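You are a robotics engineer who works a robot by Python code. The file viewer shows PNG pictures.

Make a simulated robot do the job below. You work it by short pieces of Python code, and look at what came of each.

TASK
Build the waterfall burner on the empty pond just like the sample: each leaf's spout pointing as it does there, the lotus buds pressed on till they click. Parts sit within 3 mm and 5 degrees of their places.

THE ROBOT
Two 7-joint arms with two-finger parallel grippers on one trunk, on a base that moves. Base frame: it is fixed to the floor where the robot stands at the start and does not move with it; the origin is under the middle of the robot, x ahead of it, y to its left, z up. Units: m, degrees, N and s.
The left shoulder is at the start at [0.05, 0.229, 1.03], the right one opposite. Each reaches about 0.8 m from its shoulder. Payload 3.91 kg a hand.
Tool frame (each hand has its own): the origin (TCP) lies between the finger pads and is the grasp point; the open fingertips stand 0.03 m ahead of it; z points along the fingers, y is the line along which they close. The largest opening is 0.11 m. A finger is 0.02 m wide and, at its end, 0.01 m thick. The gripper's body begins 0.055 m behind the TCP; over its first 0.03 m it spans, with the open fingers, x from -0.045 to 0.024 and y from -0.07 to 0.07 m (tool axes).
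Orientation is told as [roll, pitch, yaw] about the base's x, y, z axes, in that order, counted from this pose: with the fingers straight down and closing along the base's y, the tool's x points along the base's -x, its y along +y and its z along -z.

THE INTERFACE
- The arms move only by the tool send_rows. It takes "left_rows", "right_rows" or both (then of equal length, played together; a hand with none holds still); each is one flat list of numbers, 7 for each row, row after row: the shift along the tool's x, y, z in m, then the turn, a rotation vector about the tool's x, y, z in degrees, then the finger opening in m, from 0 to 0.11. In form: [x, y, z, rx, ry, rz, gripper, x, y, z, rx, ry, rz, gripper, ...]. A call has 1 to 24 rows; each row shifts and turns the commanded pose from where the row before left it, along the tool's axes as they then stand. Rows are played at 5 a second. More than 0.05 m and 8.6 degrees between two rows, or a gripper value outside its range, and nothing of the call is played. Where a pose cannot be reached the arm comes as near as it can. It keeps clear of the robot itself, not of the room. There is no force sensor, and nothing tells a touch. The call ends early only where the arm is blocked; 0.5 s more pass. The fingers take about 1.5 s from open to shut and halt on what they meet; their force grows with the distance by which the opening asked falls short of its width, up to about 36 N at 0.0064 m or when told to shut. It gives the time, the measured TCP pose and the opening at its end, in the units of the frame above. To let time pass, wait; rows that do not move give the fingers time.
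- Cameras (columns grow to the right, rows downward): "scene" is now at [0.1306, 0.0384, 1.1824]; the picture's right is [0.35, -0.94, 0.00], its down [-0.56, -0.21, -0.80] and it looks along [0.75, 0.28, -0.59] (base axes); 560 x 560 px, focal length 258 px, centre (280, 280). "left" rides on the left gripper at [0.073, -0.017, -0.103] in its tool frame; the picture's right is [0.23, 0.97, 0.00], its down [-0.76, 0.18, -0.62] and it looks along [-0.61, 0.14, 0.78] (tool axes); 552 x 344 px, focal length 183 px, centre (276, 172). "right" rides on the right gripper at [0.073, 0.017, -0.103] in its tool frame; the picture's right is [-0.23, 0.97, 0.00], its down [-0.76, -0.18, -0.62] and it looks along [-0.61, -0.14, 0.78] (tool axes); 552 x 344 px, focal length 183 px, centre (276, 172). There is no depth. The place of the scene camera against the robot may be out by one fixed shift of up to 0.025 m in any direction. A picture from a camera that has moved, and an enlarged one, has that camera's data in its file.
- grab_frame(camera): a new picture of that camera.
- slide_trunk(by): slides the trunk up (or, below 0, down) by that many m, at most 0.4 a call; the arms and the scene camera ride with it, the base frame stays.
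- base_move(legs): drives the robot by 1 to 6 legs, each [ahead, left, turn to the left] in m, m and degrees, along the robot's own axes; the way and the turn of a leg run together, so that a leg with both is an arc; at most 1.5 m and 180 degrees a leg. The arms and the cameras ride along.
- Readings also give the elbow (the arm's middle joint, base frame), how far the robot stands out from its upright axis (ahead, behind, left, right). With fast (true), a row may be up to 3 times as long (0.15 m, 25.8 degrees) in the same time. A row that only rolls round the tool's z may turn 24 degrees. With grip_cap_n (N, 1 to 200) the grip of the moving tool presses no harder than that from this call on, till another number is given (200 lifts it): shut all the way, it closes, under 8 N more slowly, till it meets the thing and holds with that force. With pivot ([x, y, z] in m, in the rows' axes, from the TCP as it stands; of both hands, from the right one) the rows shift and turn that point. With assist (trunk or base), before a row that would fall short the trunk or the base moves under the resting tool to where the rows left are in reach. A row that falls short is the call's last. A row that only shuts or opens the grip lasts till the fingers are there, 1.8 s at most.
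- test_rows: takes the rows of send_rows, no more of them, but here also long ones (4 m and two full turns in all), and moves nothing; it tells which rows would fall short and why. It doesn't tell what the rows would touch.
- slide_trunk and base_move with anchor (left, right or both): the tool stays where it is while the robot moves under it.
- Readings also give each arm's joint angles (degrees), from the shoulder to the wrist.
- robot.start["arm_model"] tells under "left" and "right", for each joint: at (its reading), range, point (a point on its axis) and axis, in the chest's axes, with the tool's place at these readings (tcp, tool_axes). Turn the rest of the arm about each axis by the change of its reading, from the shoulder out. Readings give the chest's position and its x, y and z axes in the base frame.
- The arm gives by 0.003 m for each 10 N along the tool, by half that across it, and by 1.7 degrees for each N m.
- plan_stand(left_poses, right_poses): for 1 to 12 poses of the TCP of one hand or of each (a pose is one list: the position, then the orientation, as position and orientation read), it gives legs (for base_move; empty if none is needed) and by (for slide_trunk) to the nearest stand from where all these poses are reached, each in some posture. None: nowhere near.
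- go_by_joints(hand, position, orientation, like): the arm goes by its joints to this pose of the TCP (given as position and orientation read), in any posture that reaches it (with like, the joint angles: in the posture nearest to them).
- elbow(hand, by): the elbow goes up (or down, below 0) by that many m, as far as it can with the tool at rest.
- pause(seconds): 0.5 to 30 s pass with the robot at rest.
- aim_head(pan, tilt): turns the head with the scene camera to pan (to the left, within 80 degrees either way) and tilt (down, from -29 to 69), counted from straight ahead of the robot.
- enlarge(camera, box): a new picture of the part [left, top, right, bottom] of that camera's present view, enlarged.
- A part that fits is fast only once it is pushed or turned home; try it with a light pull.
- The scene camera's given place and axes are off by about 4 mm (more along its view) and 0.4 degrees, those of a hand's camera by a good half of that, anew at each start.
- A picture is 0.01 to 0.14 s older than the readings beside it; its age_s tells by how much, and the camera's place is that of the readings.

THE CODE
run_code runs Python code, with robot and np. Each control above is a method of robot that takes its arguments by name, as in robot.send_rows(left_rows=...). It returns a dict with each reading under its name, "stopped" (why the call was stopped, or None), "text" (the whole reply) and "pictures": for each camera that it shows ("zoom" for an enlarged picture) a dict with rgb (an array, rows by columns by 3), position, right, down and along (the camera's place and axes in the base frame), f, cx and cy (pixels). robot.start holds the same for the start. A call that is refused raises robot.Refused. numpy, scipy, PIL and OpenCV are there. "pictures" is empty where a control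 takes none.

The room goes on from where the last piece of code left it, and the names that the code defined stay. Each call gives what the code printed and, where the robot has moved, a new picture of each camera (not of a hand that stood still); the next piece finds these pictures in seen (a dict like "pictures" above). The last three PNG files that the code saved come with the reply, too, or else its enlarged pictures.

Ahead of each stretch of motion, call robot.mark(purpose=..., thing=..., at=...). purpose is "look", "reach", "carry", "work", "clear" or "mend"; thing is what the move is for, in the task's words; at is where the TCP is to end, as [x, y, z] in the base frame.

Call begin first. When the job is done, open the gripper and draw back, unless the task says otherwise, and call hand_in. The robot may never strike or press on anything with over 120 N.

Request:
begin()

```text
The code runs in /workdir/runs/start0.
time: 0.0
left_position: [0.3593, 0.4272, 1.0547]
left_orientation: [0.1, 0.0, 0.0]
left_gripper_width: 0.11
left_joint angles: [-2.5, 118.0, 20.0, 99.1, 120.9, -100.6, 17.6]
left_elbow: [0.0762, 0.4966, 1.1834]
right_position: [0.4168, 0.0059, 1.0978]
right_orientation: [-0.1, 0.1, -0.1]
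right_gripper_width: 0.11
right_joint angles: [112.7, 7.5, -71.5, 75.6, -71.5, 115.2, -103.9]
right_elbow: [0.335, -0.2505, 1.1561]
trunk travel left (down, up): [-0.25, 0.253]
robot x, y, heading: [0.0015, -0.0008, -0.0]
stands out: [0.461, 0.295, 0.568, 0.318]
chest position: [0.0004, 0.0006, 1.0302]
chest axes: [[1.0, 0.0, 0.0], [0.0, 1.0, 0.0], [0.0, 0.0, 1.0]]
head pan, tilt: [20.7, 36.4]
at 0 s; pictures: scene, right, left
```

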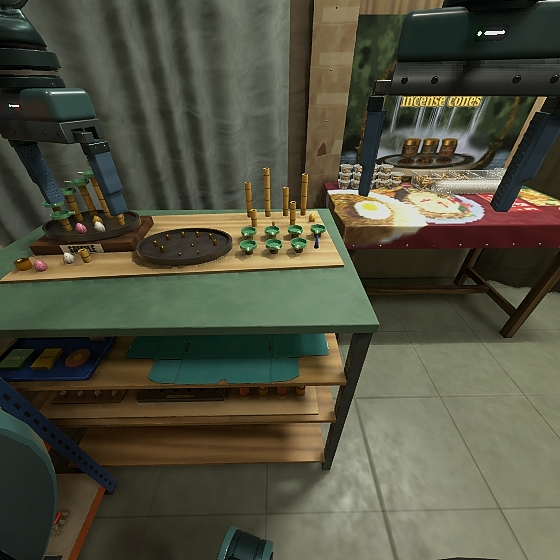

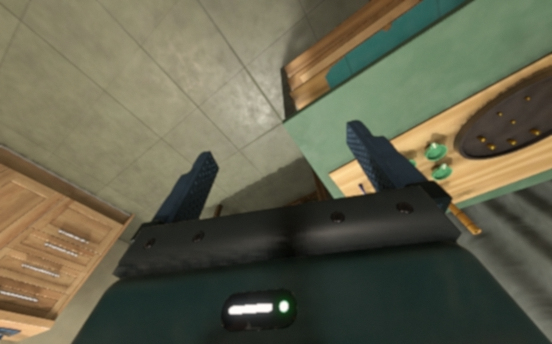

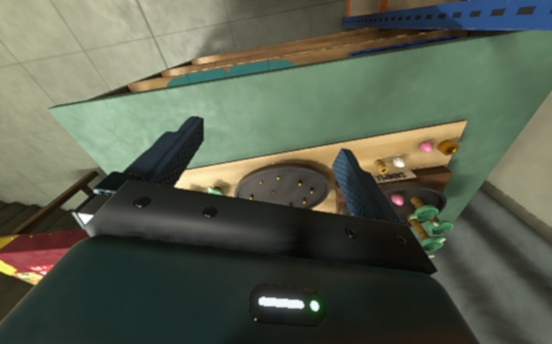

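```python
import json
print(robot.start.keys())
for k,v in robot.start.items():
    if k not in('pictures',): print(k, v)
for c,p in robot.start['pictures'].items():
    print(c,{k:v for k,v in p.items() if k!='rgb'})
r=robot.enlarge(camera='scene',box=[0,150,160,310])
r=robot.enlarge(camera='scene',box=[120,160,250,290])
r=robot.enlarge(camera='scene',box=[220,150,350,280])
```

```text
dict_keys(['stopped', 'text', 'time', 'left_position', 'left_orientation', 'left_gripper_width', 'left_joint angles', 'left_elbow', 'right_position', 'right_orientation', 'right_gripper_width', 'right_joint angles', 'right_elbow', 'trunk travel left (down, up)', 'robot x, y, heading', 'stands out', 'chest position', 'chest axes', 'head pan, tilt', 'pictures', 'arm_model'])
stopped None
text time: 0.0
left_position: [0.3593, 0.4272, 1.0547]
left_orientation: [0.1, 0.0, 0.0]
left_gripper_width: 0.11
left_joint angles: [-2.5, 118.0, 20.0, 99.1, 120.9, -100.6, 17.6]
left_elbow: [0.0762, 0.4966, 1.1834]
right_position: [0.4168, 0.0059, 1.0978]
right_orientation: [-0.1, 0.1, -0.1]
right_gripper_width: 0.11
right_joint angles: [112.7, 7.5, -71.5, 75.6, -71.5, 115.2, -103.9]
right_elbow: [0.335, -0.2505, 1.1561]
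trunk travel left (down, up): [-0.25, 0.253]
robot x, y, heading: [0.0015, -0.0008, -0.0]
stands out: [0.461, 0.295, 0.568, 0.318]
chest position: [0.0004, 0.0006, 1.0302]
chest axes: [[1.0, 0.0, 0.0], [0.0, 1.0, 0.0], [0.0, 0.0, 1.0]]
head pan, tilt: [20.7, 36.4]
time 0.0
left_position [0.3593, 0.4272, 1.0547]
left_orientation [0.1, 0.0, 0.0]
left_gripper_width 0.11
left_joint angles [-2.5, 118.0, 20.0, 99.1, 120.9, -100.6, 17.6]
left_elbow [0.0762, 0.4966, 1.1834]
right_position [0.4168, 0.0059, 1.0978]
right_orientation [-0.1, 0.1, -0.1]
right_gripper_width 0.11
right_joint angles [112.7, 7.5, -71.5, 75.6, -71.5, 115.2, -103.9]
right_elbow [0.335, -0.2505, 1.1561]
trunk travel left (down, up) [-0.25, 0.253]
robot x, y, heading [0.0015, -0.0008, -0.0]
stands out [0.461, 0.295, 0.568, 0.318]
chest position [0.0004, 0.0006, 1.0302]
chest axes [[1.0, 0.0, 0.0], [0.0, 1.0, 0.0], [0.0, 0.0, 1.0]]
head pan, tilt [20.7, 36.4]
arm_model {'left': {'at': [-2.49, 118.0, 20.03, 99.07, 120.87, -100.61, 17.65], 'range': [[-66.0, 170.0], [-23.0, 147.0], [-147.0, 147.0], [2.0, 144.0], [-164.0, 164.0], [-115.0, 115.0], [-172.0, 172.0]], 'point': [[0.05, 0.1646, 0.0], [0.05, 0.229, 0.0], [0.0519, 0.3111, 0.0436], [0.0754, 0.4995, 0.1506], [0.1687, 0.4878, 0.1784], [0.3597, 0.427, 0.216], [0.3598, 0.427, 0.161]], 'axis': [[0.0, -1.0, 0.0], [0.9991, 0.0, -0.0434], [-0.0204, -0.8829, -0.4691], [0.3062, 0.4411, -0.8436], [-0.9366, 0.298, -0.1842], [-0.3032, -0.9529, -0.0001], [0.0, -0.0001, 1.0]], 'slides': [False, False, False, False, False, False, False], 'tcp': [0.3598, 0.427, 0.026], 'tool_axes': [[-1.0, 0.0, 0.0], [0.0, 1.0, 0.0001], [0.0, 0.0001, -1.0]]}, 'right': {'at': [112.74, 7.46, -71.46, 75.62, -71.53, 115.16, -103.92], 'range': [[-66.0, 170.0], [-23.0, 147.0], [-147.0, 147.0],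 [2.0, 144.0], [-164.0, 164.0], [-115.0, 115.0], [-172.0, 172.0]], 'point': [[0.05, -0.1646, 0.0], [0.05, -0.229, 0.0], [0.135, -0.2411, 0.0356], [0.3333, -0.2504, 0.1256], [0.372, -0.1733, 0.1722], [0.4165, 0.0059, 0.2589], [0.4165, 0.0059, 0.2039]], 'axis': [[0.0, -1.0, 0.0], [0.3865, 0.0, -0.9223], [0.9145, -0.1298, 0.3832], [-0.4045, -0.3153, 0.8585], [0.218, 0.8784, 0.4253], [-0.9706, 0.2408, 0.0001], [-0.0001, 0.0002, -1.0]], 'slides': [False, False, False, False, False, False, False], 'tcp': [0.4164, 0.0059, 0.0689], 'tool_axes': [[-1.0, 0.0001, 0.0001], [0.0001, 1.0, 0.0002], [-0.0001, 0.0002, -1.0]]}}
scene {'position': array([0.1306, 0.0384, 1.1824]), 'right': array([ 0.3541, -0.9352,  0.    ]), 'down': array([-0.5555, -0.2104, -0.8045]), 'along': array([ 0.7523,  0.2849, -0.594 ]), 'f': 258.4, 'cx': 280.0, 'cy': 280.0, 'age_s': 0.03}
right {'position': array([0.3431, 0.0236, 1.2015]), 'right': array([ 2.271e-01,  9.739e-01, -2.000e-04]), 'down': array([ 0.7611, -0.1774,  0.6238]), 'along': array([ 0.6075, -0.1418, -0.7815]), 'f': 183.2, 'cx': 276.0, 'cy': 172.0, 'age_s': 0.032}
left {'position': array([0.2869, 0.4104, 1.1593]), 'right': array([-2.277e-01,  9.738e-01, -5.000e-04]), 'down': array([0.7621, 0.1785, 0.6224]), 'along': array([ 0.6061,  0.1413, -0.7827]), 'f': 183.2, 'cx': 276.0, 'cy': 172.0, 'age_s': 0.02}
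at 0 s; pictures: 002_zoom.png, 003_zoom.png, 004_zoom.png
```

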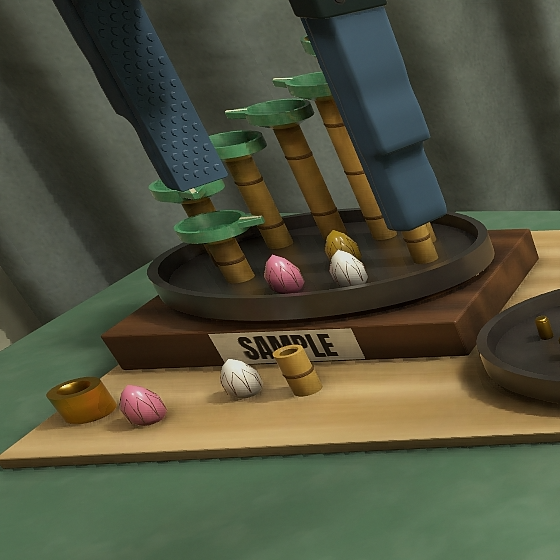

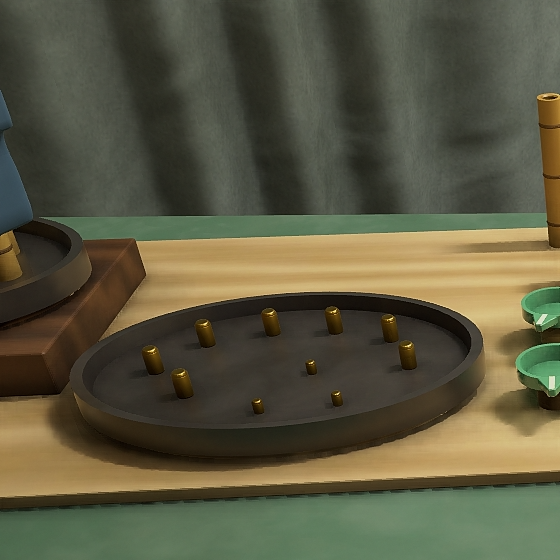

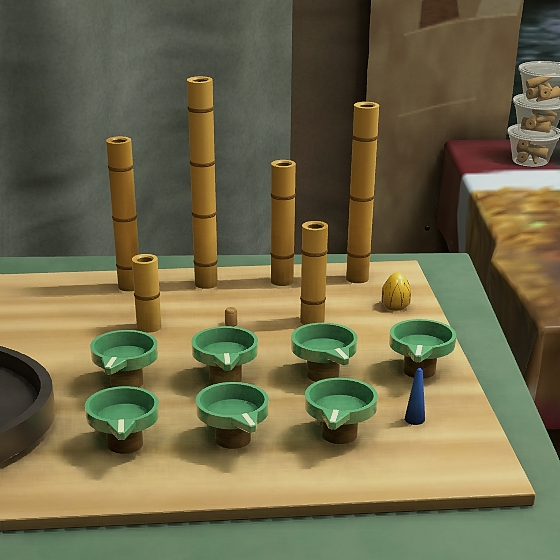

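```python
r=robot.enlarge(camera='scene',box=[30,160,130,260])
print({k:v for k,v in r['pictures']['zoom'].items() if k!='rgb'}, r['pictures']['zoom']['rgb'].shape)
r=robot.enlarge(camera='left',box=[360,120,480,270])
print({k:v for k,v in r['pictures']['zoom'].items() if k!='rgb'}, r['pictures']['zoom']['rgb'].shape)
r=robot.enlarge(camera='left',box=[220,140,350,230])
print(r['text'])
```

```text
{'position': array([0.1306, 0.0384, 1.1824]), 'right': array([ 0.3541, -0.9352,  0.    ]), 'down': array([-0.5555, -0.2104, -0.8045]), 'along': array([ 0.7523,  0.2849, -0.594 ]), 'f': 1447.1, 'cx': 1400.0, 'cy': 672.0, 'age_s': 0.03} (560, 560, 3)
{'position': array([0.2869, 0.4104, 1.1593]), 'right': array([-2.277e-01,  9.738e-01, -5.000e-04]), 'down': array([0.7621, 0.1785, 0.6224]), 'along': array([ 0.6061,  0.1413, -0.7827]), 'f': 420.1, 'cx': -54.2, 'cy': 119.3, 'age_s': 0.02} (344, 552, 3)
3.82 times; it has an f, cx and cy of its own
at 0 s; pictures: 005_zoom.png, 006_zoom.png, 007_zoom.png
```

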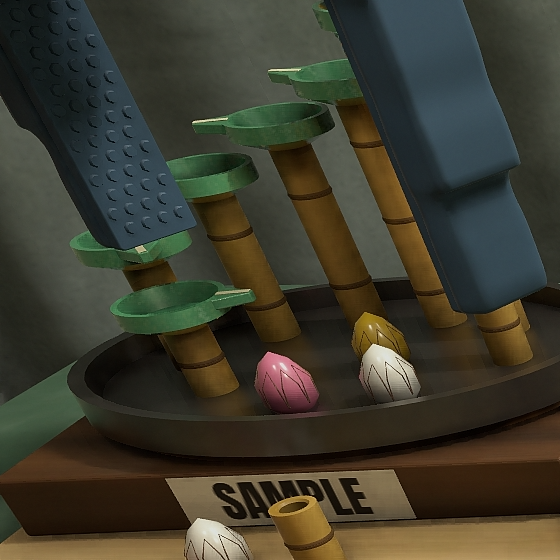

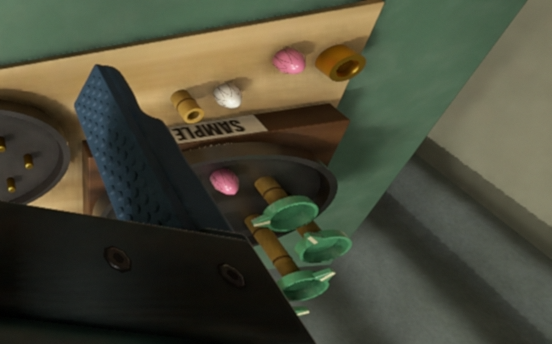

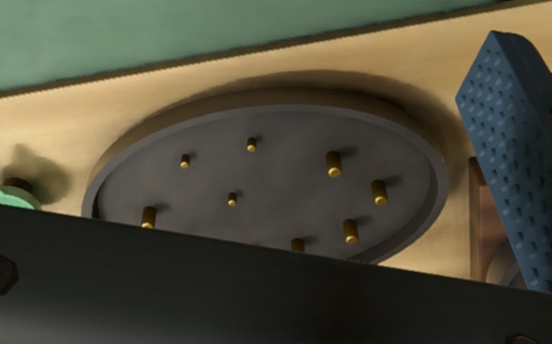

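```python
import numpy as np, cv2
from PIL import Image, ImageDraw
from scipy.spatial.transform import Rotation as Rot
from scipy.optimize import least_squares
np.set_printoptions(precision=4,suppress=True,linewidth=160)
def ray(p,u,v):
    d=np.array(p['along'])+np.array(p['right'])*(u-p['cx'])/p['f']+np.array(p['down'])*(v-p['cy'])/p['f']
    return np.array(p['position'],float),d/np.linalg.norm(d)
def proj(p,X):
    X=np.asarray(X,float);d=X-np.array(p['position'])
    z=d@np.array(p['along'])
    return np.stack([p['cx']+p['f']*(d@np.array(p['right']))/z,p['cy']+p['f']*(d@np.array(p['down']))/z],-1)
def onz(p,u,v,z):
    o,d=ray(p,u,v);return o+d*(z-o[2])/d[2]
def tri(obs):
    A=np.zeros((3,3));b=np.zeros(3)
    for p,u,v in obs:
        o,d=ray(p,u,v);M=np.eye(3)-np.outer(d,d);A+=M;b+=M@o
    X=np.linalg.solve(A,b)
    return X,[round(float(np.linalg.norm(np.cross(X-ray(p,u,v)[0],ray(p,u,v)[1]))),4) for p,u,v in obs]
def zoom(cam,box):
    return robot.enlarge(camera=cam,box=[int(b) for b in box])['pictures']['zoom']
S0=robot.start['pictures']
zL=zoom('left',[220,140,350,230])
zS=zoom('scene',[135,195,235,295])
zR=zoom('right',[400,70,552,200])
```

```text
at 0 s; pictures: 008_zoom.png, 009_zoom.png, 010_zoom.png
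```

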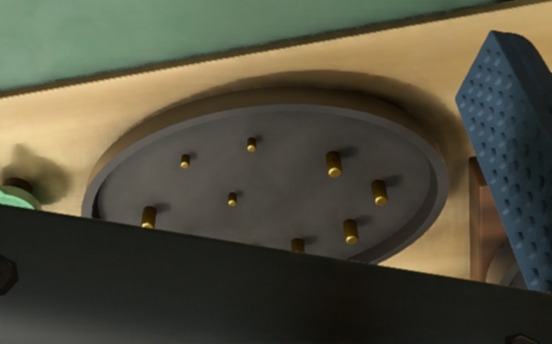

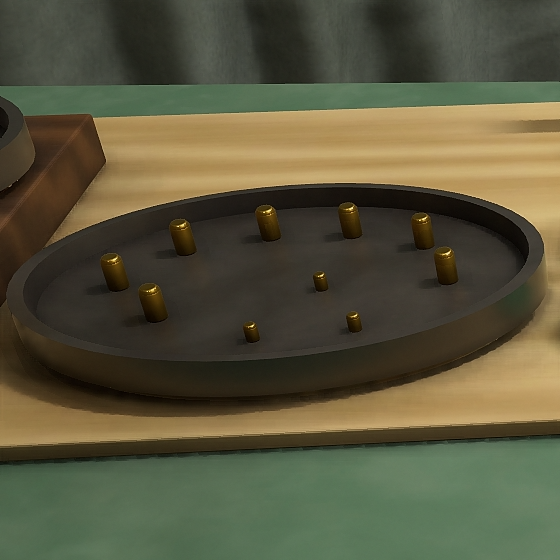

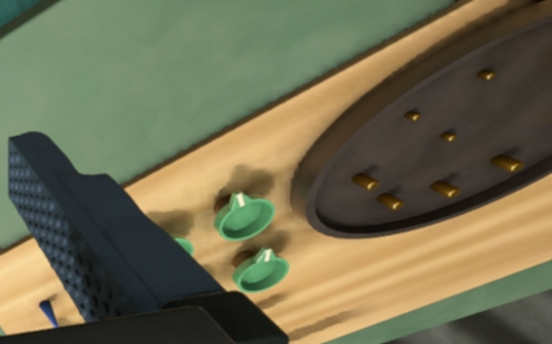

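```python
ps={'1':(150,288),'2':(111,258),'3':(179,223),'4':(266,209),'5':(348,206),'6':(421,217),'7':(445,251),'a':(250,325),'b':(353,315),'c':(320,274)}
pl={'1':(335,171),'2':(380,200),'3':(351,239),'7':(147,225),'a':(251,149),'b':(185,165),'c':(231,203)}
pr={'7':(371,185),'6':(396,205),'5':(453,191),'4':(516,166),'a':(490,76),'b':(416,117),'c':(451,138)}
for k in ps:
    o=[(zS,*ps[k])]
    if k in pl:o.append((zL,*pl[k]))
    if k in pr:o.append((zR,*pr[k]))
    print(k,*tri(o))
    if k in pl and k in pr: print('   LR',*tri(o[1:]))
```

```text
1 [0.5552 0.5246 0.8579] [0.0098, 0.0098]
2 [0.569  0.5578 0.8604] [0.0093, 0.0093]
3 [0.6089 0.5528 0.8592] [0.0102, 0.0102]
4 [0.621  0.4944 0.875 ] [0.006, 0.006]
5 [0.6312 0.4551 0.8789] [0.0058, 0.0058]
6 [0.6358 0.419  0.878 ] [0.0052, 0.0052]
7 [0.6373 0.4225 0.8491] [0.0139, 0.0107, 0.0045]
   LR [0.6395 0.4276 0.8369] [0.0024, 0.0024]
a [0.5613 0.4752 0.8418] [0.0112, 0.0085, 0.0051]
   LR [0.5636 0.4809 0.8295] [0.0016, 0.0016]
b [0.5849 0.4383 0.8411] [0.0121, 0.0093, 0.0046]
   LR [0.5866 0.4434 0.8294] [0.0018, 0.0018]
c [0.6097 0.4733 0.8423] [0.0123, 0.0093, 0.005]
   LR [0.6125 0.4791 0.8298] [0.0018, 0.0018]
at 0 s; pictures: none, as the robot has not moved
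```

```python
def tool_R(ori):
    return Rot.from_euler('xyz',ori,degrees=True).as_matrix()@np.diag([-1.,1,-1])
def tip_pts(pos,ori,w):
    R=tool_R(ori);out={}
    for s in(1,-1):
        for x in(0.01,-0.01):
            for t in(0,0.01):
                out[(s,x,t)]=np.array(pos)+R@np.array([x,s*(w/2+t),0.03])
    return out
st=robot.start
def show(p,pts,name,scale=1):
    im=Image.fromarray(p['rgb']).resize((int(p['rgb'].shape[1]*scale),int(p['rgb'].shape[0]*scale)),Image.LANCZOS)
    d=ImageDraw.Draw(im)
    for X in pts:
        u,v=(proj(p,X)+0.5)*scale-0.5
        d.ellipse([u-1.5,v-1.5,u+1.5,v+1.5],fill=(255,0,0))
    im.save(name)
zf1=zoom('scene',[340,150,434,244]);zf2=zoom('scene',[460,150,554,244]);zf3=zoom('scene',[36,150,136,250])
ptsR=list(tip_pts(st['right_position'],st['right_orientation'],0.11).values())
ptsL=list(tip_pts(st['left_position'],st['left_orientation'],0.11).values())
show(zf1,ptsR,'a.png',1.5);show(zf2,ptsR,'b.png',1.5);show(zf3,ptsL,'c.png',1.5)
```

```text
at 0 s; pictures: a.png, b.png, c.png
```

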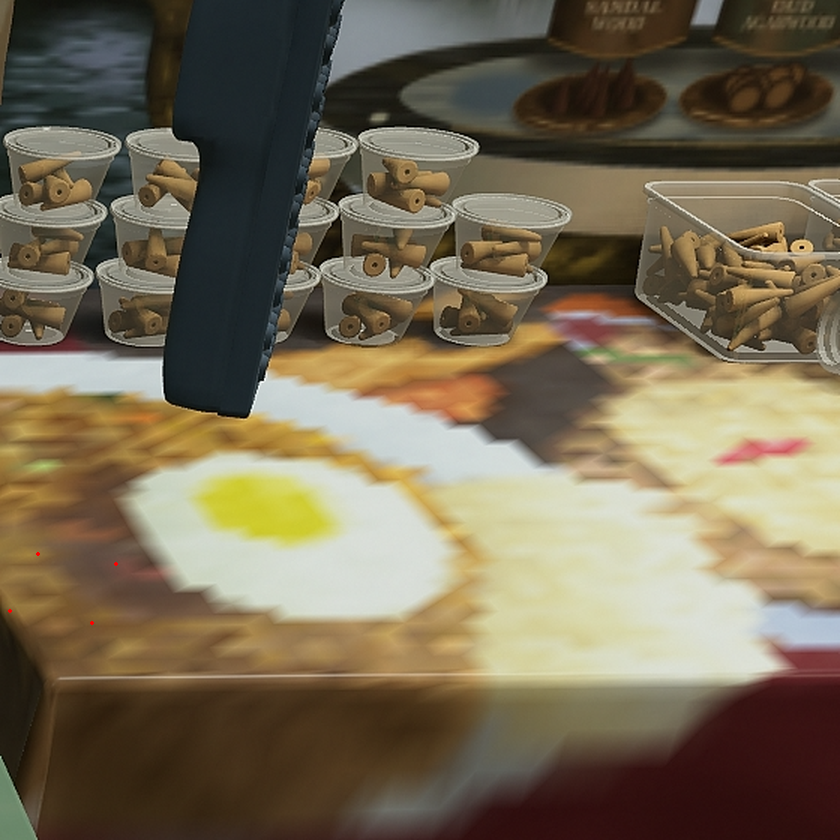

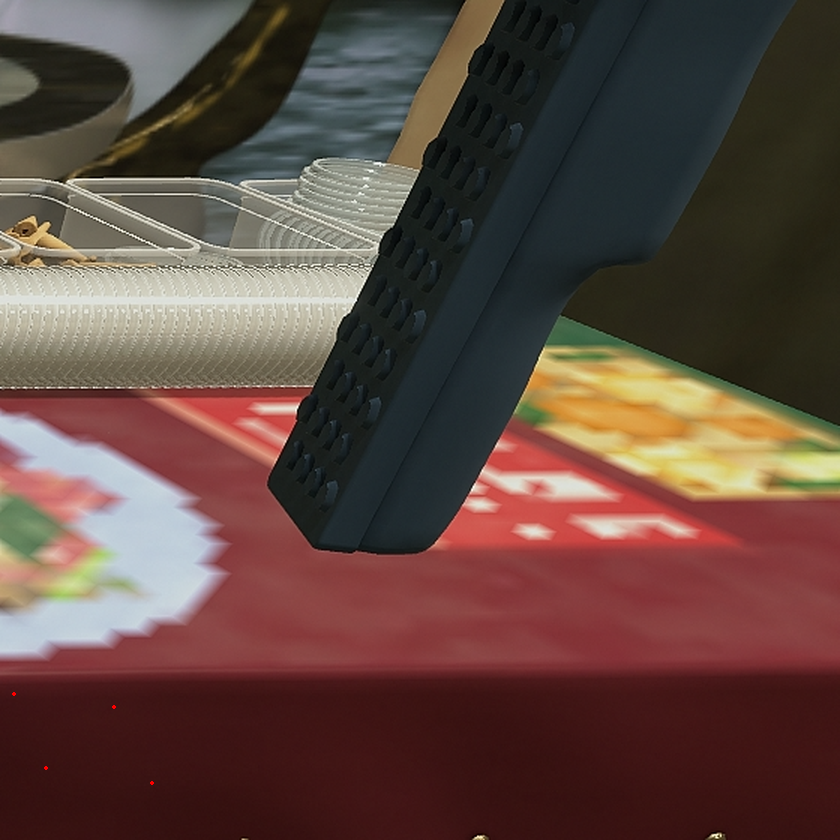

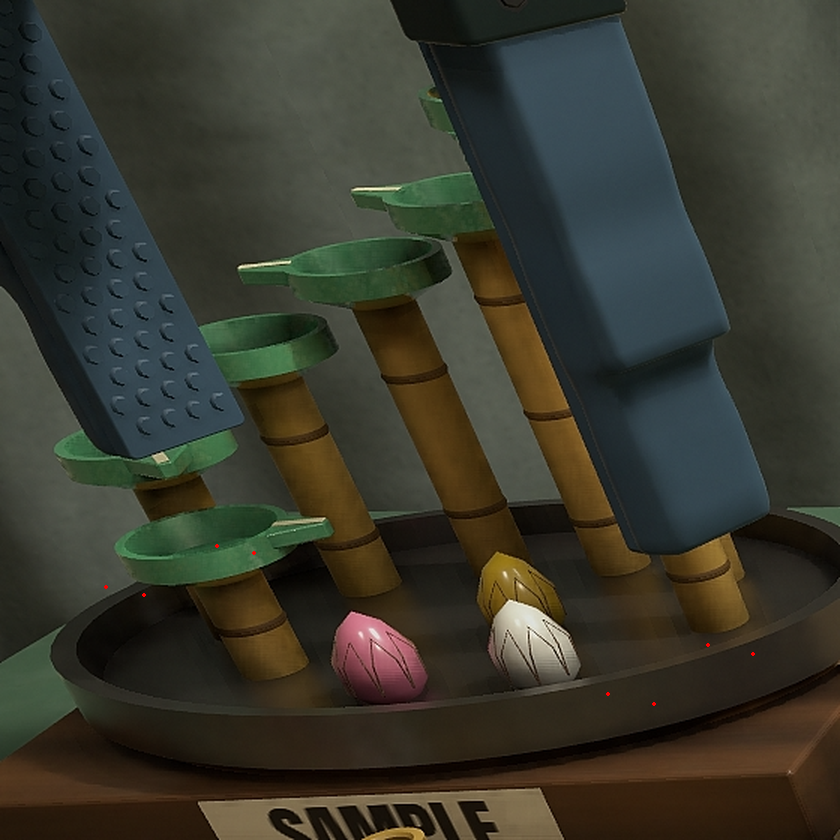

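```python
def un(u,v,s=1.5): return ((u+0.5)/s-0.5,(v+0.5)/s-0.5)
TR=tip_pts(st['right_position'],st['right_orientation'],0.11);TL=tip_pts(st['left_position'],st['left_orientation'],0.11)
known=[(zf1,TR[(1,0.01,0)],un(249,418)),(zf2,TR[(-1,0.01,0)],un(316,549)),(zf2,TR[(-1,-0.01,0)],un(268,484)),
(zf3,TL[(1,0.01,0)],un(129,459)),(zf3,TL[(1,-0.01,0)],un(244,424)),(zf3,TL[(-1,0.01,0)],un(632,552))]
def adj(p,t,r):
    # t: shift in base frame; r: rotvec in camera frame (rad)
    q=dict(p);M=np.stack([p['right'],p['down'],p['along']],1)
    U,_,Vt=np.linalg.svd(M);M=U@Vt
    M2=M@Rot.from_rotvec(r).as_matrix()
    q['right'],q['down'],q['along']=M2.T;q['position']=np.array(p['position'])+t
    return q
def res(x):
    o=[]
    for p,X,uv in known:o+=list((proj(adj(p,x[:3],x[3:6]),X)-uv)/4)
    o+=list(x[3:6]/np.radians(0.4))
    return np.array(o)
s=least_squares(res,np.zeros(6));print(s.x[:3],np.degrees(s.x[3:]),s.fun)
zS2=adj(zS,s.x[:3],s.x[3:])
for k in ps:
    o=[(zS2,*ps[k])]
    if k in pl:o.append((zL,*pl[k]))
    if k in pr:o.append((zR,*pr[k]))
    print(k,*tri(o))
sc0=s.x.copy()
S=adj(S0['scene'],sc0[:3],sc0[3:])
for n,uv,z in[('table FR',(379,324),0.805),('table FL',(0,331),0.805),('table BR',(329,208),0.805),('board FR',(344,265),0.812),('board FL',(0,282),0.812),('board BR',(317,211),0.812)]:
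    print(n,onz(S,*uv,z))
```

```text
[-0.0012  0.0139 -0.0257] [-0.0686 -0.0767  0.0406] [ 1.3083  0.4201 -0.1484 -0.0662 -0.5486 -0.2936  0.6629  0.2527  0.7983 -0.3226 -2.0565  0.0099 -0.1714 -0.1917  0.1016]
1 [0.5591 0.5334 0.8387] [0.0003, 0.0003]
2 [0.5748 0.5687 0.8398] [0.0009, 0.0009]
3 [0.6131 0.562  0.8408] [0.0007, 0.0007]
4 [0.6546 0.5463 0.8312] [0.0002, 0.0002]
5 [0.6685 0.5065 0.833 ] [0.0005, 0.0005]
6 [0.676  0.4691 0.83  ] [0.0005, 0.0005]
7 [0.6383 0.4282 0.8376] [0.0019, 0.0023, 0.0029]
a [0.5628 0.4819 0.8291] [0.0025, 0.0014, 0.0025]
b [0.5858 0.4442 0.8292] [0.0022, 0.0016, 0.0026]
c [0.6115 0.48   0.8299] [0.0025, 0.0016, 0.0026]
table FR [0.5099 0.0004 0.805 ]
table FL [0.2495 0.6404 0.805 ]
table BR [1.0517 0.2106 0.805 ]
board FR [0.6769 0.0941 0.812 ]
board FL [0.3377 0.7981 0.812 ]
board BR [0.9905 0.2408 0.812 ]
at 0 s; pictures: none, as the robot has not moved
```

```python
for n,uv,z in[('rack foot',(113,490),0),('table leg FR',(327,469),0),('rack shelf corner',(107,487),0.1),('base thing',(247,540),0.2),('base thing',(247,540),0.3),('base thing2',(470,556),0.3)]:
    print(n,onz(S,*uv,z))
zb=0.812
for n,uv in[('stemA',(249.5,217)),('stemB',(268,216.5)),('stemC',(286,216)),('stemD',(303,215.5)),('stemE',(254.5,226.5)),('stemF',(292.5,225)),('yellow',(312,221.5)),('leafFL',(249,254)),('leafFR',(299,252)),('leafBR',(317,237)),('stem1',(87.5,262)),('white',(69,263)),('pink',(41,270)),('cup',(24,269))]:
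    print(n,onz(S,*uv,zb))
z1=zoom('scene',[0,330,230,560]);z2=zoom('scene',[180,440,560,560]); z3=zoom('left',[300,0,552,120])
```

```text
rack foot [0.1938 0.7195 0.    ]
table leg FR [0.5288 0.0154 0.    ]
rack shelf corner [0.1872 0.6871 0.1   ]
base thing [0.2287 0.1845 0.2   ]
base thing [0.2183 0.1707 0.3   ]
base thing2 [ 0.3753 -0.3164  0.3   ]
stemA [0.8597 0.4391 0.812 ]
stemB [0.8854 0.3828 0.812 ]
stemC [0.9106 0.3276 0.812 ]
stemD [0.9349 0.2753 0.812 ]
stemE [0.7984 0.3916 0.812 ]
stemF [0.8505 0.2844 0.812 ]
yellow [0.8979 0.2339 0.812 ]
leafFL [0.6422 0.3335 0.812 ]
leafFR [0.6978 0.2151 0.812 ]
leafBR [0.7977 0.192  0.812 ]
stem1 [0.4662 0.6912 0.812 ]
white [0.4468 0.7298 0.812 ]
pink [0.4018 0.7623 0.812 ]
cup [0.3903 0.8048 0.812 ]
at 0 s; pictures: 014_zoom.png, 015_zoom.png, 016_zoom.png
```

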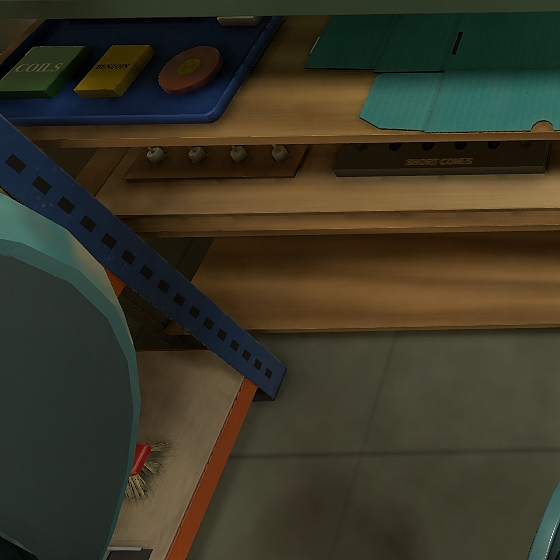

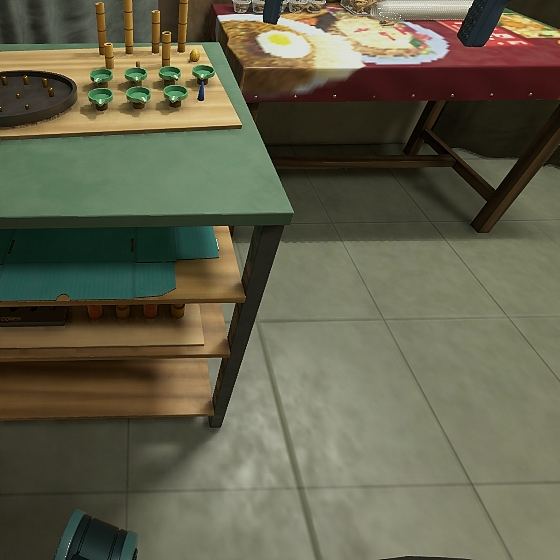

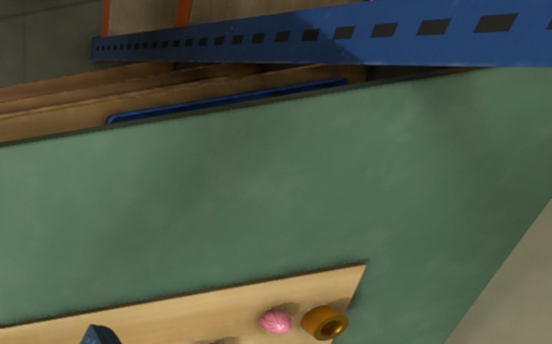

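```python
robot.mark(purpose='look',thing='floor and rack beside the table',at=[0.3593,0.4272,1.0547])
r=robot.aim_head(pan=35,tilt=62)
print(r['text'])
```

```text
time: 1.3
left_position: [0.3593, 0.4272, 1.0547]
left_orientation: [0.1, 0.0, 0.0]
left_gripper_width: 0.11
left_joint angles: [-2.5, 118.0, 20.0, 99.1, 120.9, -100.6, 17.6]
left_elbow: [0.0757, 0.5011, 1.1803]
right_position: [0.4169, 0.0059, 1.0978]
right_orientation: [-0.1, 0.1, -0.1]
right_gripper_width: 0.11
right_joint angles: [112.7, 7.5, -71.5, 75.6, -71.5, 115.2, -103.9]
right_elbow: [0.335, -0.2505, 1.1561]
trunk travel left (down, up): [-0.25, 0.253]
robot x, y, heading: [0.0015, -0.0008, -0.0]
stands out: [0.461, 0.295, 0.568, 0.318]
chest position: [0.0004, 0.0006, 1.0302]
chest axes: [[1.0, 0.0, 0.0], [0.0, 1.0, 0.0], [0.0, 0.0, 1.0]]
head pan, tilt: [34.9, 62.0]
at 1 s; pictures: scene
```

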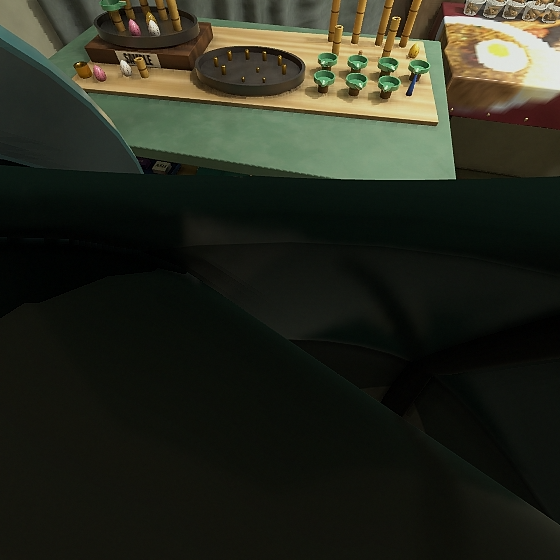

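```python
print({k:v for k,v in seen['scene'].items() if k!='rgb'})
v2a=zoom('scene',[95,0,215,120]);v2b=zoom('scene',[195,20,310,135]);v2c=zoom('scene',[305,0,440,135])
AM=robot.start['arm_model']
def fk(hand,q,full=False):
    m=AM[hand];T=np.eye(4);pts=[]
    for i in range(7):
        a=np.array(m['axis'][i]);a/=np.linalg.norm(a);p=np.array(m['point'][i])
        pts.append((T@np.r_[p,1])[:3])
        R=Rot.from_rotvec(a*np.radians(q[i]-m['at'][i])).as_matrix()
        Ti=np.eye(4);Ti[:3,:3]=R;Ti[:3,3]=p-R@p;T=T@Ti
    P=(T@np.r_[m['tcp'],1])[:3];Rm=T[:3,:3]@np.array(m['tool_axes']).T
    return (P,Rm,np.array(pts)) if full else (P,Rm)
for h in('left','right'):
    P=np.array(AM[h]['point']);print(h,np.linalg.norm(P[3]-P[1]),np.linalg.norm(P[5]-P[3]))
    for e in(2,10,20,30):
        q=list(AM[h]['at']);q[3]=e;_,_,pts=fk(h,q,True);print(e,np.linalg.norm(pts[5]-pts[1]))
```

```text
{'position': array([0.0921, 0.0439, 1.1404]), 'right': array([ 0.5727, -0.8198,  0.    ]), 'down': array([-0.7241, -0.5059, -0.4689]), 'along': array([ 0.3844,  0.2685, -0.8833]), 'f': 258.4, 'cx': 280.0, 'cy': 280.0, 'age_s': 0.024}
left 0.3106376828396709 0.30059923486263235
2 0.6105304154997897
10 0.6110927346317364
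20 0.6076111635581648
30 0.5995065845384786
right 0.31063195263848825 0.30063403000991096
2 0.6105577503555126
10 0.6111225827251912
20 0.6076439381515434
30 0.5995420257942731
at 1 s; pictures: 019_zoom.png, 020_zoom.png, 021_zoom.png
```

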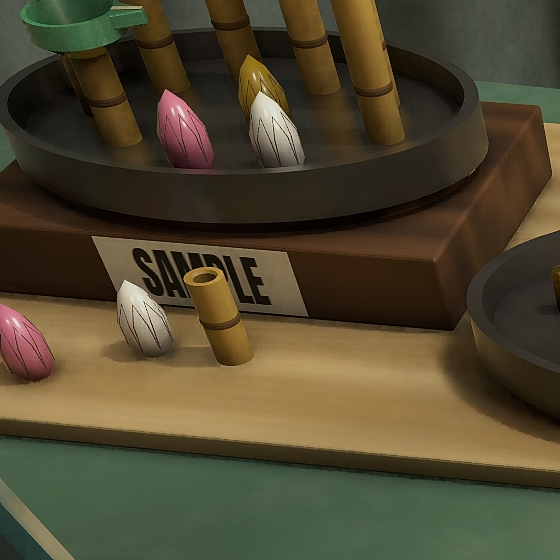

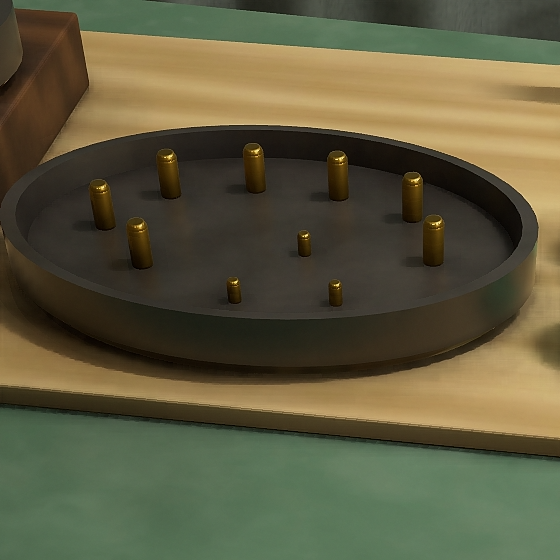

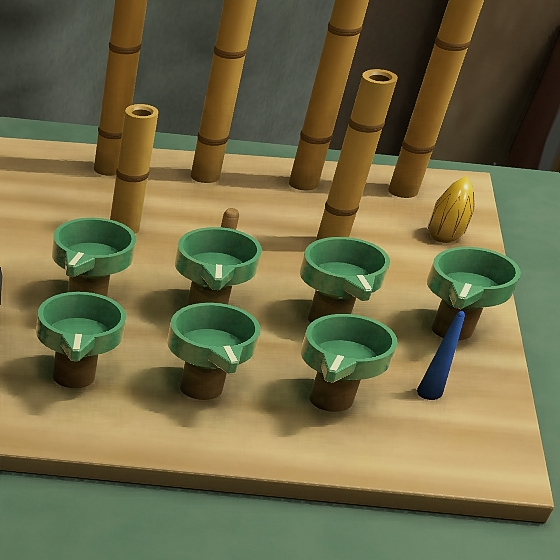

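```python
def ori_of(R): return list(Rot.from_matrix(R@np.diag([-1.,1,-1])).as_euler('xyz',degrees=True))
for pitch in (0,-30,-45,-60):
    poses=[[0.86,0.439,0.92,0,pitch,23],[0.935,0.275,0.93,0,pitch,23],[0.559,0.533,0.86,0,pitch,23],[0.655,0.546,0.92,0,pitch,23],[0.64,0.43,1.0,0,pitch,23]]
    try:
        r=robot.plan_stand(right_poses=poses);print(pitch,r['text'])
    except robot.Refused as e:print(pitch,e)
print(tool_R([0,-45,0]))
```

```text
0 legs: [[0.15, 0.075, 0.0], [0.0, 0.0, 90.0]]
by: 0.1
-30 legs: [[0.15, 0.075, 0.0], [0.0, 0.0, 90.0]]
by: 0.0
-45 legs: [[0.15, 0.0, 0.0], [0.0, 0.0, 90.0]]
by: 0.0
-60 legs: [[0.075, 0.225, 0.0], [0.0, 0.0, 60.0]]
by: 0.0
[[-0.7071  0.      0.7071]
 [ 0.      1.      0.    ]
 [-0.7071  0.     -0.7071]]
at 1 s; pictures: scene
```

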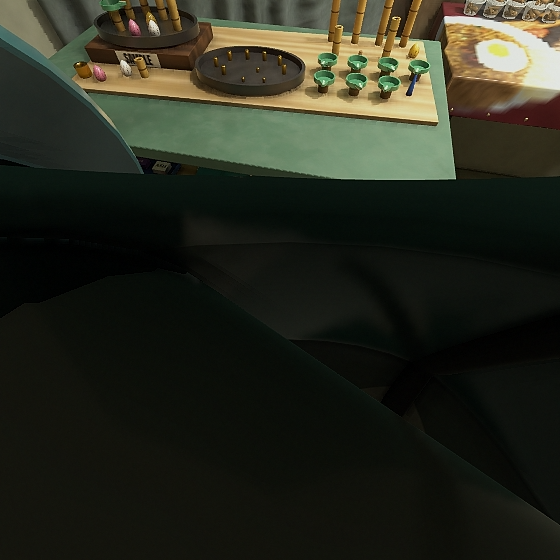

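```python
TH=np.radians(22.1);O=np.array([0.5099,0.0004]);NV=np.array([np.cos(TH),np.sin(TH)]);UV=np.array([-np.sin(TH),np.cos(TH)])
def un_(X): d=np.array(X[:2])-O; return np.array([d@UV,d@NV])
def xy_(u,n): return O+u*UV+n*NV
for n,uv,z in[('shelf edge a',(106,487),0.1),('shelf edge b',(75,560),0.1),('foot',(113,490),0),('leg',(327,469),0),('low shelf L',(70,466),0.1),('low shelf R',(324,461),0.1)]:
    print(n,onz(S,*uv,z),un_(onz(S,*uv,z)))
for u,n in[(0.2,0.45),(0.2,0.55),(0.4,0.5),(0.4,0.6),(0.4,0.7),(0.6,0.5),(0.6,0.6),(0.5,0.9)]:
    X=xy_(u,n)
    r=robot.plan_stand(right_poses=[[X[0],X[1],0.95,0,0,22]]);
    print((u,n),r.get('legs'),r.get('by'),None if not r.get('legs') else un_(r['legs'][0]))
```

```text
shelf edge a [0.186  0.6902 0.1   ] [ 0.7609 -0.0406]
shelf edge b [0.0331 0.6295 0.1   ] [ 0.7622 -0.2051]
foot [0.1938 0.7195 0.    ] [ 0.7852 -0.0223]
leg [0.5288 0.0154 0.    ] [0.0067 0.0232]
low shelf L [0.1854 0.8586 0.1   ] [0.9172 0.0222]
low shelf R [0.5141 0.0337 0.1   ] [0.0292 0.0164]
(0.2, 0.45) [[0.15, 0.075, 0.0], [0.0, 0.0, 90.0]] 0.1 [ 0.2045 -0.3054]
(0.2, 0.55) [[0.825, -0.225, 0.0], [0.0, 0.0, 90.0]] 0.1 [-0.3274  0.2071]
(0.4, 0.5) None None None
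(0.4, 0.6) None None None
(0.4, 0.7) None None None
(0.6, 0.5) None None None
(0.6, 0.6) None None None
(0.5, 0.9) None None None
at 1 s; pictures: scene
```

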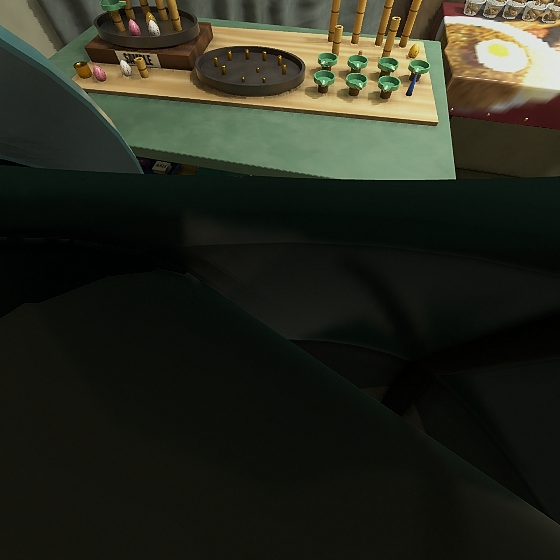

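```python
import time
found={}
t0=time.time()
for hand in('right','left'):
  for u in(0.1,0.25,0.4,0.55):
    for n in(0.25,0.32,0.38,0.44,0.48):
        X=xy_(u,n)
        r=robot.plan_stand(**{hand+'_poses':[[X[0],X[1],0.9,0,0,22]]})
        L=r.get('legs')
        if L:
            xy=np.sum([l[:2] for l in L],0);hd=sum(l[2] for l in L)
            found.setdefault((round(xy[0],3),round(xy[1],3),hd),[]).append((hand,u,n))
for k,v in sorted(found.items(),key=lambda kv:kv[0][2]):print(k,un_(k),'theta',k[2]-22.1,v)
print(time.time()-t0)
```

```text
(np.float64(0.075), np.float64(0.225), -60.0) [ 0.3717 -0.3184] theta -82.1 [('left', 0.4, 0.48)]
(np.float64(0.15), np.float64(0.0), -30.0) [ 0.135  -0.3336] theta -52.1 [('left', 0.1, 0.32)]
(np.float64(0.15), np.float64(0.075), -30.0) [ 0.2045 -0.3054] theta -52.1 [('left', 0.25, 0.38), ('left', 0.4, 0.38), ('left', 0.4, 0.44)]
(np.float64(0.075), np.float64(0.225), -30.0) [ 0.3717 -0.3184] theta -52.1 [('left', 0.55, 0.38), ('left', 0.55, 0.44)]
(np.float64(0.15), np.float64(0.0), -15.0) [ 0.135  -0.3336] theta -37.1 [('left', 0.1, 0.25), ('left', 0.25, 0.32)]
(np.float64(0.3), np.float64(-0.225), -15.0) [-0.1299 -0.2793] theta -37.1 [('left', 0.1, 0.38)]
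(np.float64(0.15), np.float64(0.075), -15.0) [ 0.2045 -0.3054] theta -37.1 [('left', 0.55, 0.32)]
(np.float64(0.6), np.float64(-0.375), 0.0) [-0.3817 -0.0578] theta -22.1 [('left', 0.1, 0.44)]
(np.float64(0.675), np.float64(-0.3), 0.0) [-0.3404  0.04  ] theta -22.1 [('left', 0.1, 0.48), ('left', 0.25, 0.44)]
(np.float64(0.15), np.float64(0.0), 0.0) [ 0.135  -0.3336] theta -22.1 [('left', 0.25, 0.25), ('left', 0.4, 0.25)]
(np.float64(0.75), np.float64(-0.3), 0.0) [-0.3687  0.1094] theta -22.1 [('left', 0.25, 0.48)]
(np.float64(0.15), np.float64(0.075), 0.0) [ 0.2045 -0.3054] theta -22.1 [('left', 0.4, 0.32), ('left', 0.55, 0.25)]
(np.float64(0.15), np.float64(0.075), 30.0) [ 0.2045 -0.3054] theta 7.899999999999999 [('right', 0.1, 0.25)]
(np.float64(0.15), np.float64(0.075), 60.0) [ 0.2045 -0.3054] theta 37.9 [('right', 0.1, 0.32), ('right', 0.25, 0.32)]
(np.float64(0.075), np.float64(0.075), 60.0) [ 0.2327 -0.3749] theta 37.9 [('right', 0.25, 0.25)]
(np.float64(0.075), np.float64(0.15), 60.0) [ 0.3022 -0.3467] theta 37.9 [('right', 0.4, 0.25)]
(np.float64(0.075), np.float64(0.225), 60.0) [ 0.3717 -0.3184] theta 37.9 [('right', 0.4, 0.32)]
(np.float64(0.0), np.float64(0.3), 60.0) [ 0.4694 -0.3597] theta 37.9 [('right', 0.55, 0.25)]
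(np.float64(0.15), np.float64(0.0), 90.0) [ 0.135  -0.3336] theta 67.9 [('right', 0.1, 0.38)]
(np.float64(0.15), np.float64(0.075), 90.0) [ 0.2045 -0.3054] theta 67.9 [('right', 0.1, 0.44), ('right', 0.25, 0.38), ('right', 0.25, 0.44), ('right', 0.25, 0.48)]
(np.float64(0.825), np.float64(-0.225), 90.0) [-0.3274  0.2071] theta 67.9 [('right', 0.1, 0.48)]
(np.float64(0.075), np.float64(0.225), 90.0) [ 0.3717 -0.3184] theta 67.9 [('right', 0.4, 0.38), ('right', 0.4, 0.44), ('right', 0.4, 0.48), ('right', 0.55, 0.32), ('right', 0.55, 0.38), ('right', 0.55, 0.44)]
21.71006965637207
at 1 s; pictures: scene
```

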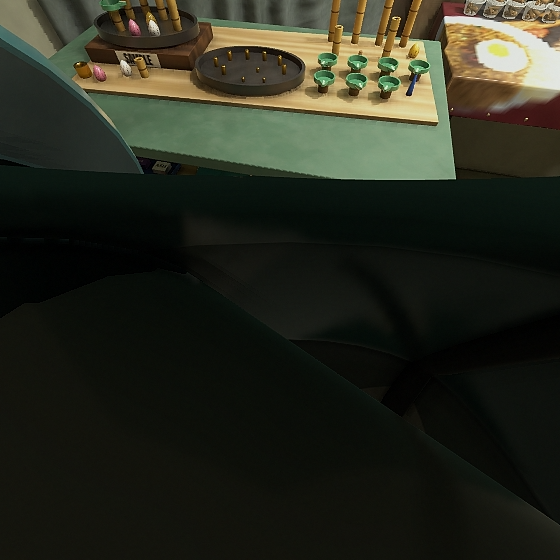

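```python
def ik(hand,P,R,q0,elbow=None,w=0.002):
    lo,hi=np.array(AM[hand]['range']).T
    def f(q):
        p,r,pts=fk(hand,q,True)
        o=list((p-P)*100)+list(Rot.from_matrix(R.T@r).as_rotvec()*20)+list((q-q0)*w*0.1)
        if elbow is not None:o+=list((pts[3]-elbow)*0.5)
        return np.array(o)
    s=least_squares(f,np.clip(q0,lo+1,hi-1),bounds=(lo,hi))
    p,r,pts=fk(hand,s.x,True)
    return s.x,np.linalg.norm(p-P),np.degrees(Rot.from_matrix(R.T@r).magnitude()),pts
th=np.radians(60);U0,N0=0.306,-0.308
FW=np.array([np.sin(th),np.cos(th)]);LF=np.array([np.cos(th),-np.sin(th)])
def rob(u,n): d=np.array([u-U0,n-N0]);return np.array([d@FW,d@LF])
def unr(X): return np.array([U0,N0])+X[0]*FW+X[1]*LF
CH=1.13
tcp=rob(0.53,-0.02);d=rob(0.47,0.3)-tcp;d/=np.linalg.norm(d)
for up in(0,5,10):
    z=np.r_[d*np.cos(np.radians(up)),np.sin(np.radians(up))];x=np.array([0,0,1.])-z*z[2];x/=np.linalg.norm(x);RL=np.stack([x,np.cross(z,x),z],1)
    PL=np.r_[tcp,0.885-CH]
    for q0 in([20,20,-60,90,0,0,0],[20,20,60,90,0,0,0],[20,20,60,90,90,-40,90],[20,20,60,90,-90,40,-90],AM['left']['at']):
        q,e,a,pts=ik('left',PL,RL,np.array(q0,float),elbow=np.array([0.15,0.3,-0.25]))
        print(up,q.round(0),round(e,4),round(a,1),'elbow',pts[3],unr(pts[3]),'wrist',pts[5],unr(pts[5]))
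print(PL,ori_of(RL))
```

```text
0 [  27.   22.  -73.  110.   -5.   -8. -143.] 0.0 0.0 elbow [ 0.1877  0.3291 -0.2598] [ 0.6331 -0.4992] wrist [ 0.275   0.0418 -0.2451] [ 0.565  -0.2067]
0 [  17.   19.  -62.  110. -133.   12.  -23.] 0.0 0.0 elbow [ 0.1461  0.3106 -0.2839] [ 0.5878 -0.5039] wrist [ 0.275   0.0418 -0.2449] [ 0.5651 -0.2067]
0 [ 16.  18. -62. 110.  48. -12. 156.] 0.0 0.0 elbow [ 0.1441  0.3095 -0.2849] [ 0.5856 -0.504 ] wrist [ 0.2749  0.0418 -0.2451] [ 0.5649 -0.2068]
0 [  16.   18.  -62.  110. -132.   12.  -24.] 0.0 0.0 elbow [ 0.1441  0.3095 -0.2849] [ 0.5855 -0.504 ] wrist [ 0.275   0.0418 -0.2449] [ 0.5651 -0.2067]
0 [ 29.  23. -75. 110. 164.   8.  49.] 0.0 0.0 elbow [ 0.1946  0.3313 -0.2552] [ 0.6401 -0.4976] wrist [ 0.2749  0.0418 -0.2449] [ 0.5649 -0.2068]
5 [ 23.  21. -70. 108. -66.  -1. -86.] 0.0 0.0 elbow [ 0.1716  0.3232 -0.2699] [ 0.6162 -0.5021] wrist [ 0.2753  0.0412 -0.2616] [ 0.565 -0.206]
5 [ 18.  19. -65. 108. -98.   4. -57.] 0.0 0.0 elbow [ 0.1526  0.315  -0.2803] [ 0.5956 -0.5045] wrist [ 0.2753  0.0412 -0.2615] [ 0.565 -0.206]
5 [ 18.  19. -65. 108.  83.  -4. 122.] 0.0 0.0 elbow [ 0.1502  0.3138 -0.2815] [ 0.593  -0.5047] wrist [ 0.2751  0.0411 -0.2616] [ 0.5648 -0.2061]
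5 [ 18.  19. -65. 108. -97.   4. -58.] 0.0 0.0 elbow [ 0.1502  0.3138 -0.2815] [ 0.593  -0.5046] wrist [ 0.2753  0.0412 -0.2615] [ 0.565 -0.206]
5 [ 22.  21. -69. 108. 158.   1.  50.] 0.0 0.0 elbow [ 0.1684  0.3219 -0.2717] [ 0.6128 -0.5026] wrist [ 0.2751  0.0411 -0.2615] [ 0.5648 -0.2061]
10 [  16.   18.  -63.  104.  -30.    8. -127.] 0.0 0.0 elbow [ 0.1396  0.3068 -0.2871] [ 0.5803 -0.5039] wrist [ 0.2759  0.0391 -0.2781] [ 0.5645 -0.2039]
10 [  15.   18.  -63.  104.  -33.    8. -125.] 0.0 0.0 elbow [ 0.1379  0.306  -0.2878] [ 0.5784 -0.504 ] wrist [ 0.276   0.0391 -0.2781] [ 0.5645 -0.2039]
10 [ 15.  18. -62. 104. 145.  -8.  57.] 0.0 0.0 elbow [ 0.1368  0.3054 -0.2883] [ 0.5771 -0.5041] wrist [ 0.2758  0.0391 -0.2779] [ 0.5644 -0.2039]
10 [  15.   18.  -62.  104.  -35.    8. -123.] 0.0 0.0 elbow [ 0.1368  0.3053 -0.2883] [ 0.5771 -0.504 ] wrist [ 0.276   0.0391 -0.2781] [ 0.5645 -0.2039]
10 [ 17.  19. -65. 104. 164.  -7.  40.] 0.0 0.0 elbow [ 0.1468  0.3105 -0.2837] [ 0.5884 -0.5035] wrist [ 0.2758  0.0391 -0.2779] [ 0.5644 -0.2039]
[ 0.338  -0.1374 -0.245 ] [np.float64(180.0), np.float64(80.00000000000001), np.float64(-70.61965527615517)]
at 1 s; pictures: none, as the robot has not moved
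```

```python
z=np.r_[d,0.];x=np.array([0,0,1.]);RL=np.stack([x,np.cross(z,x),z],1)
qL,e,a,pts=ik('left',PL,RL,np.array([18,19,-64,110,60,-10,140.]),elbow=np.array([0.15,0.31,-0.28]))
print(qL,ori_of(RL))
q0=np.array(AM['left']['at'])
for t in np.linspace(0,1,11):
    p,r,pts=fk('left',q0+(qL-q0)*t,True)
    tip=p+r[:,2]*0.03;cam=p+r@[0.073,-0.017,-0.103]
    print(round(t,1),'tip',un_(tip).round(2),round(tip[2]+CH,2),'cam',un_(cam).round(2),round(cam[2]+CH,2),'wrist',un_(pts[5]).round(2),round(pts[5][2]+CH,2),'elbow',un_(pts[3]).round(2),round(pts[3][2]+CH,2))
```

```text
solution.py:74: UserWarning: Gimbal lock detected. Setting third angle to zero since it is not possible to uniquely determine all angles.
[ 17.1748  18.6416 -62.4885 110.2453  46.5002 -11.6222 158.1341] [np.float64(-109.38034472384483), np.float64(90.0), np.float64(0.0)]
0.0 tip [0.45 0.02] 1.13 cam [ 0.46 -0.05] 1.26 wrist [0.45 0.02] 1.35 elbow [ 0.63 -0.21] 1.28
0.1 tip [0.47 0.05] 1.06 cam [ 0.47 -0.03] 1.19 wrist [0.49 0.04] 1.27 elbow [ 0.65 -0.21] 1.23
0.2 tip [0.47 0.07] 0.98 cam [ 0.46 -0.01] 1.11 wrist [0.51 0.05] 1.2 elbow [ 0.66 -0.21] 1.18
0.3 tip [0.45 0.08] 0.91 cam [0.44 0.01] 1.04 wrist [0.51 0.05] 1.11 elbow [ 0.66 -0.2 ] 1.12
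0.4 tip [0.4  0.08] 0.84 cam [0.4  0.01] 0.98 wrist [0.49 0.04] 1.04 elbow [ 0.66 -0.2 ] 1.06
0.5 tip [0.33 0.06] 0.78 cam [0.34 0.  ] 0.92 wrist [0.44 0.03] 0.97 elbow [ 0.64 -0.2 ] 1.01
0.6 tip [0.25 0.03] 0.75 cam [ 0.28 -0.01] 0.89 wrist [ 0.39 -0.  ] 0.92 elbow [ 0.61 -0.2 ] 0.96
0.7 tip [ 0.15 -0.01] 0.74 cam [ 0.21 -0.04] 0.88 wrist [ 0.32 -0.04] 0.88 elbow [ 0.57 -0.2 ] 0.92
0.8 tip [ 0.06 -0.06] 0.76 cam [ 0.14 -0.08] 0.89 wrist [ 0.25 -0.09] 0.86 elbow [ 0.53 -0.21] 0.89
0.9 tip [-0.03 -0.13] 0.81 cam [ 0.08 -0.13] 0.92 wrist [ 0.18 -0.14] 0.87 elbow [ 0.48 -0.21] 0.86
1.0 tip [-0.09 -0.21] 0.88 cam [ 0.04 -0.19] 0.96 wrist [ 0.13 -0.2 ] 0.88 elbow [ 0.42 -0.22] 0.85
at 1 s; pictures: none, as the robot has not moved
```

```python
import warnings;warnings.filterwarnings('ignore')
from scipy.spatial.transform import Slerp
last=dict(r if 'left_position' in r else robot.start)
last=dict(robot.start)
def pose(h): return np.array(last[h+'_position']),tool_R(last[h+'_orientation'])
def rows_from(p0,R0,poses):
    out=[];p,R=p0,R0
    for P,Rn,g in poses:
        out+=list(R.T@(P-p))+list(np.degrees(Rot.from_matrix(R.T@Rn).as_rotvec()))+[float(g)]
        p,R=P,Rn
    return [float(v) for v in out]
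def slerp(Ra,Rb,t): return Ra@Rot.from_rotvec(Rot.from_matrix(Ra.T@Rb).as_rotvec()*t).as_matrix()
def bez(P,t):
    P=[np.array(p,float) for p in P]
    while len(P)>1:P=[a+(b-a)*t for a,b in zip(P[:-1],P[1:])]
    return P[0]
def Rz(a):return Rot.from_euler('z',a,degrees=True).as_matrix()
def ease(t):return 0.7*t+0.3*(3*t*t-2*t**3)
def travel_rows(dz):
    pL,RL0=pose('left');pR,RR0=pose('right')
    PLw=np.array([0.338+0.0015,-0.1374,0.885-0.1+dz]);PRw=np.array([0.31,-0.36,1.0+dz]);RRw=tool_R([0,0,-45])
    n=20;L=[];Rr=[]
    for i in range(1,n+1):
        t=ease(i/n)
        L.append((bez([pL,[0.30,0.15,pL[2]-0.06],PLw],t),slerp(RL0,RL,t),0.11))
        t=ease(min(1,i/14))
        Rr.append((bez([pR,[0.42,-0.2,pR[2]-0.02],PRw],t),slerp(RR0,RRw,t),0.11))
    return rows_from(pL,RL0,L),rows_from(pR,RR0,Rr),L
a,b,L=travel_rows(0)
for P,R_,g in L[::2]:
    tip=P+R_[:,2]*0.03;print(un_(tip).round(2),round(tip[2]+0.1,3))
print(robot.test_rows(left_rows=a,right_rows=b)['text'])
```

```text
[0.43 0.01] 1.12
[ 0.39 -0.02] 1.108
[ 0.34 -0.05] 1.093
[ 0.28 -0.09] 1.074
[ 0.22 -0.12] 1.051
[ 0.16 -0.14] 1.024
[ 0.09 -0.16] 0.994
[ 0.03 -0.18] 0.963
[-0.02 -0.2 ] 0.93
[-0.07 -0.21] 0.899
left hand would fall short: row 14, 15, 16, 17, 18, 19, 20 (row 14: joint 1, 5 at its end (1 is at the shoulder); short by 0.034 m and 7.0 degrees; another posture of the arm reaches the last pose; with assist the robot looks for a place from which the rows are in reach)
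at 1 s; pictures: scene
```

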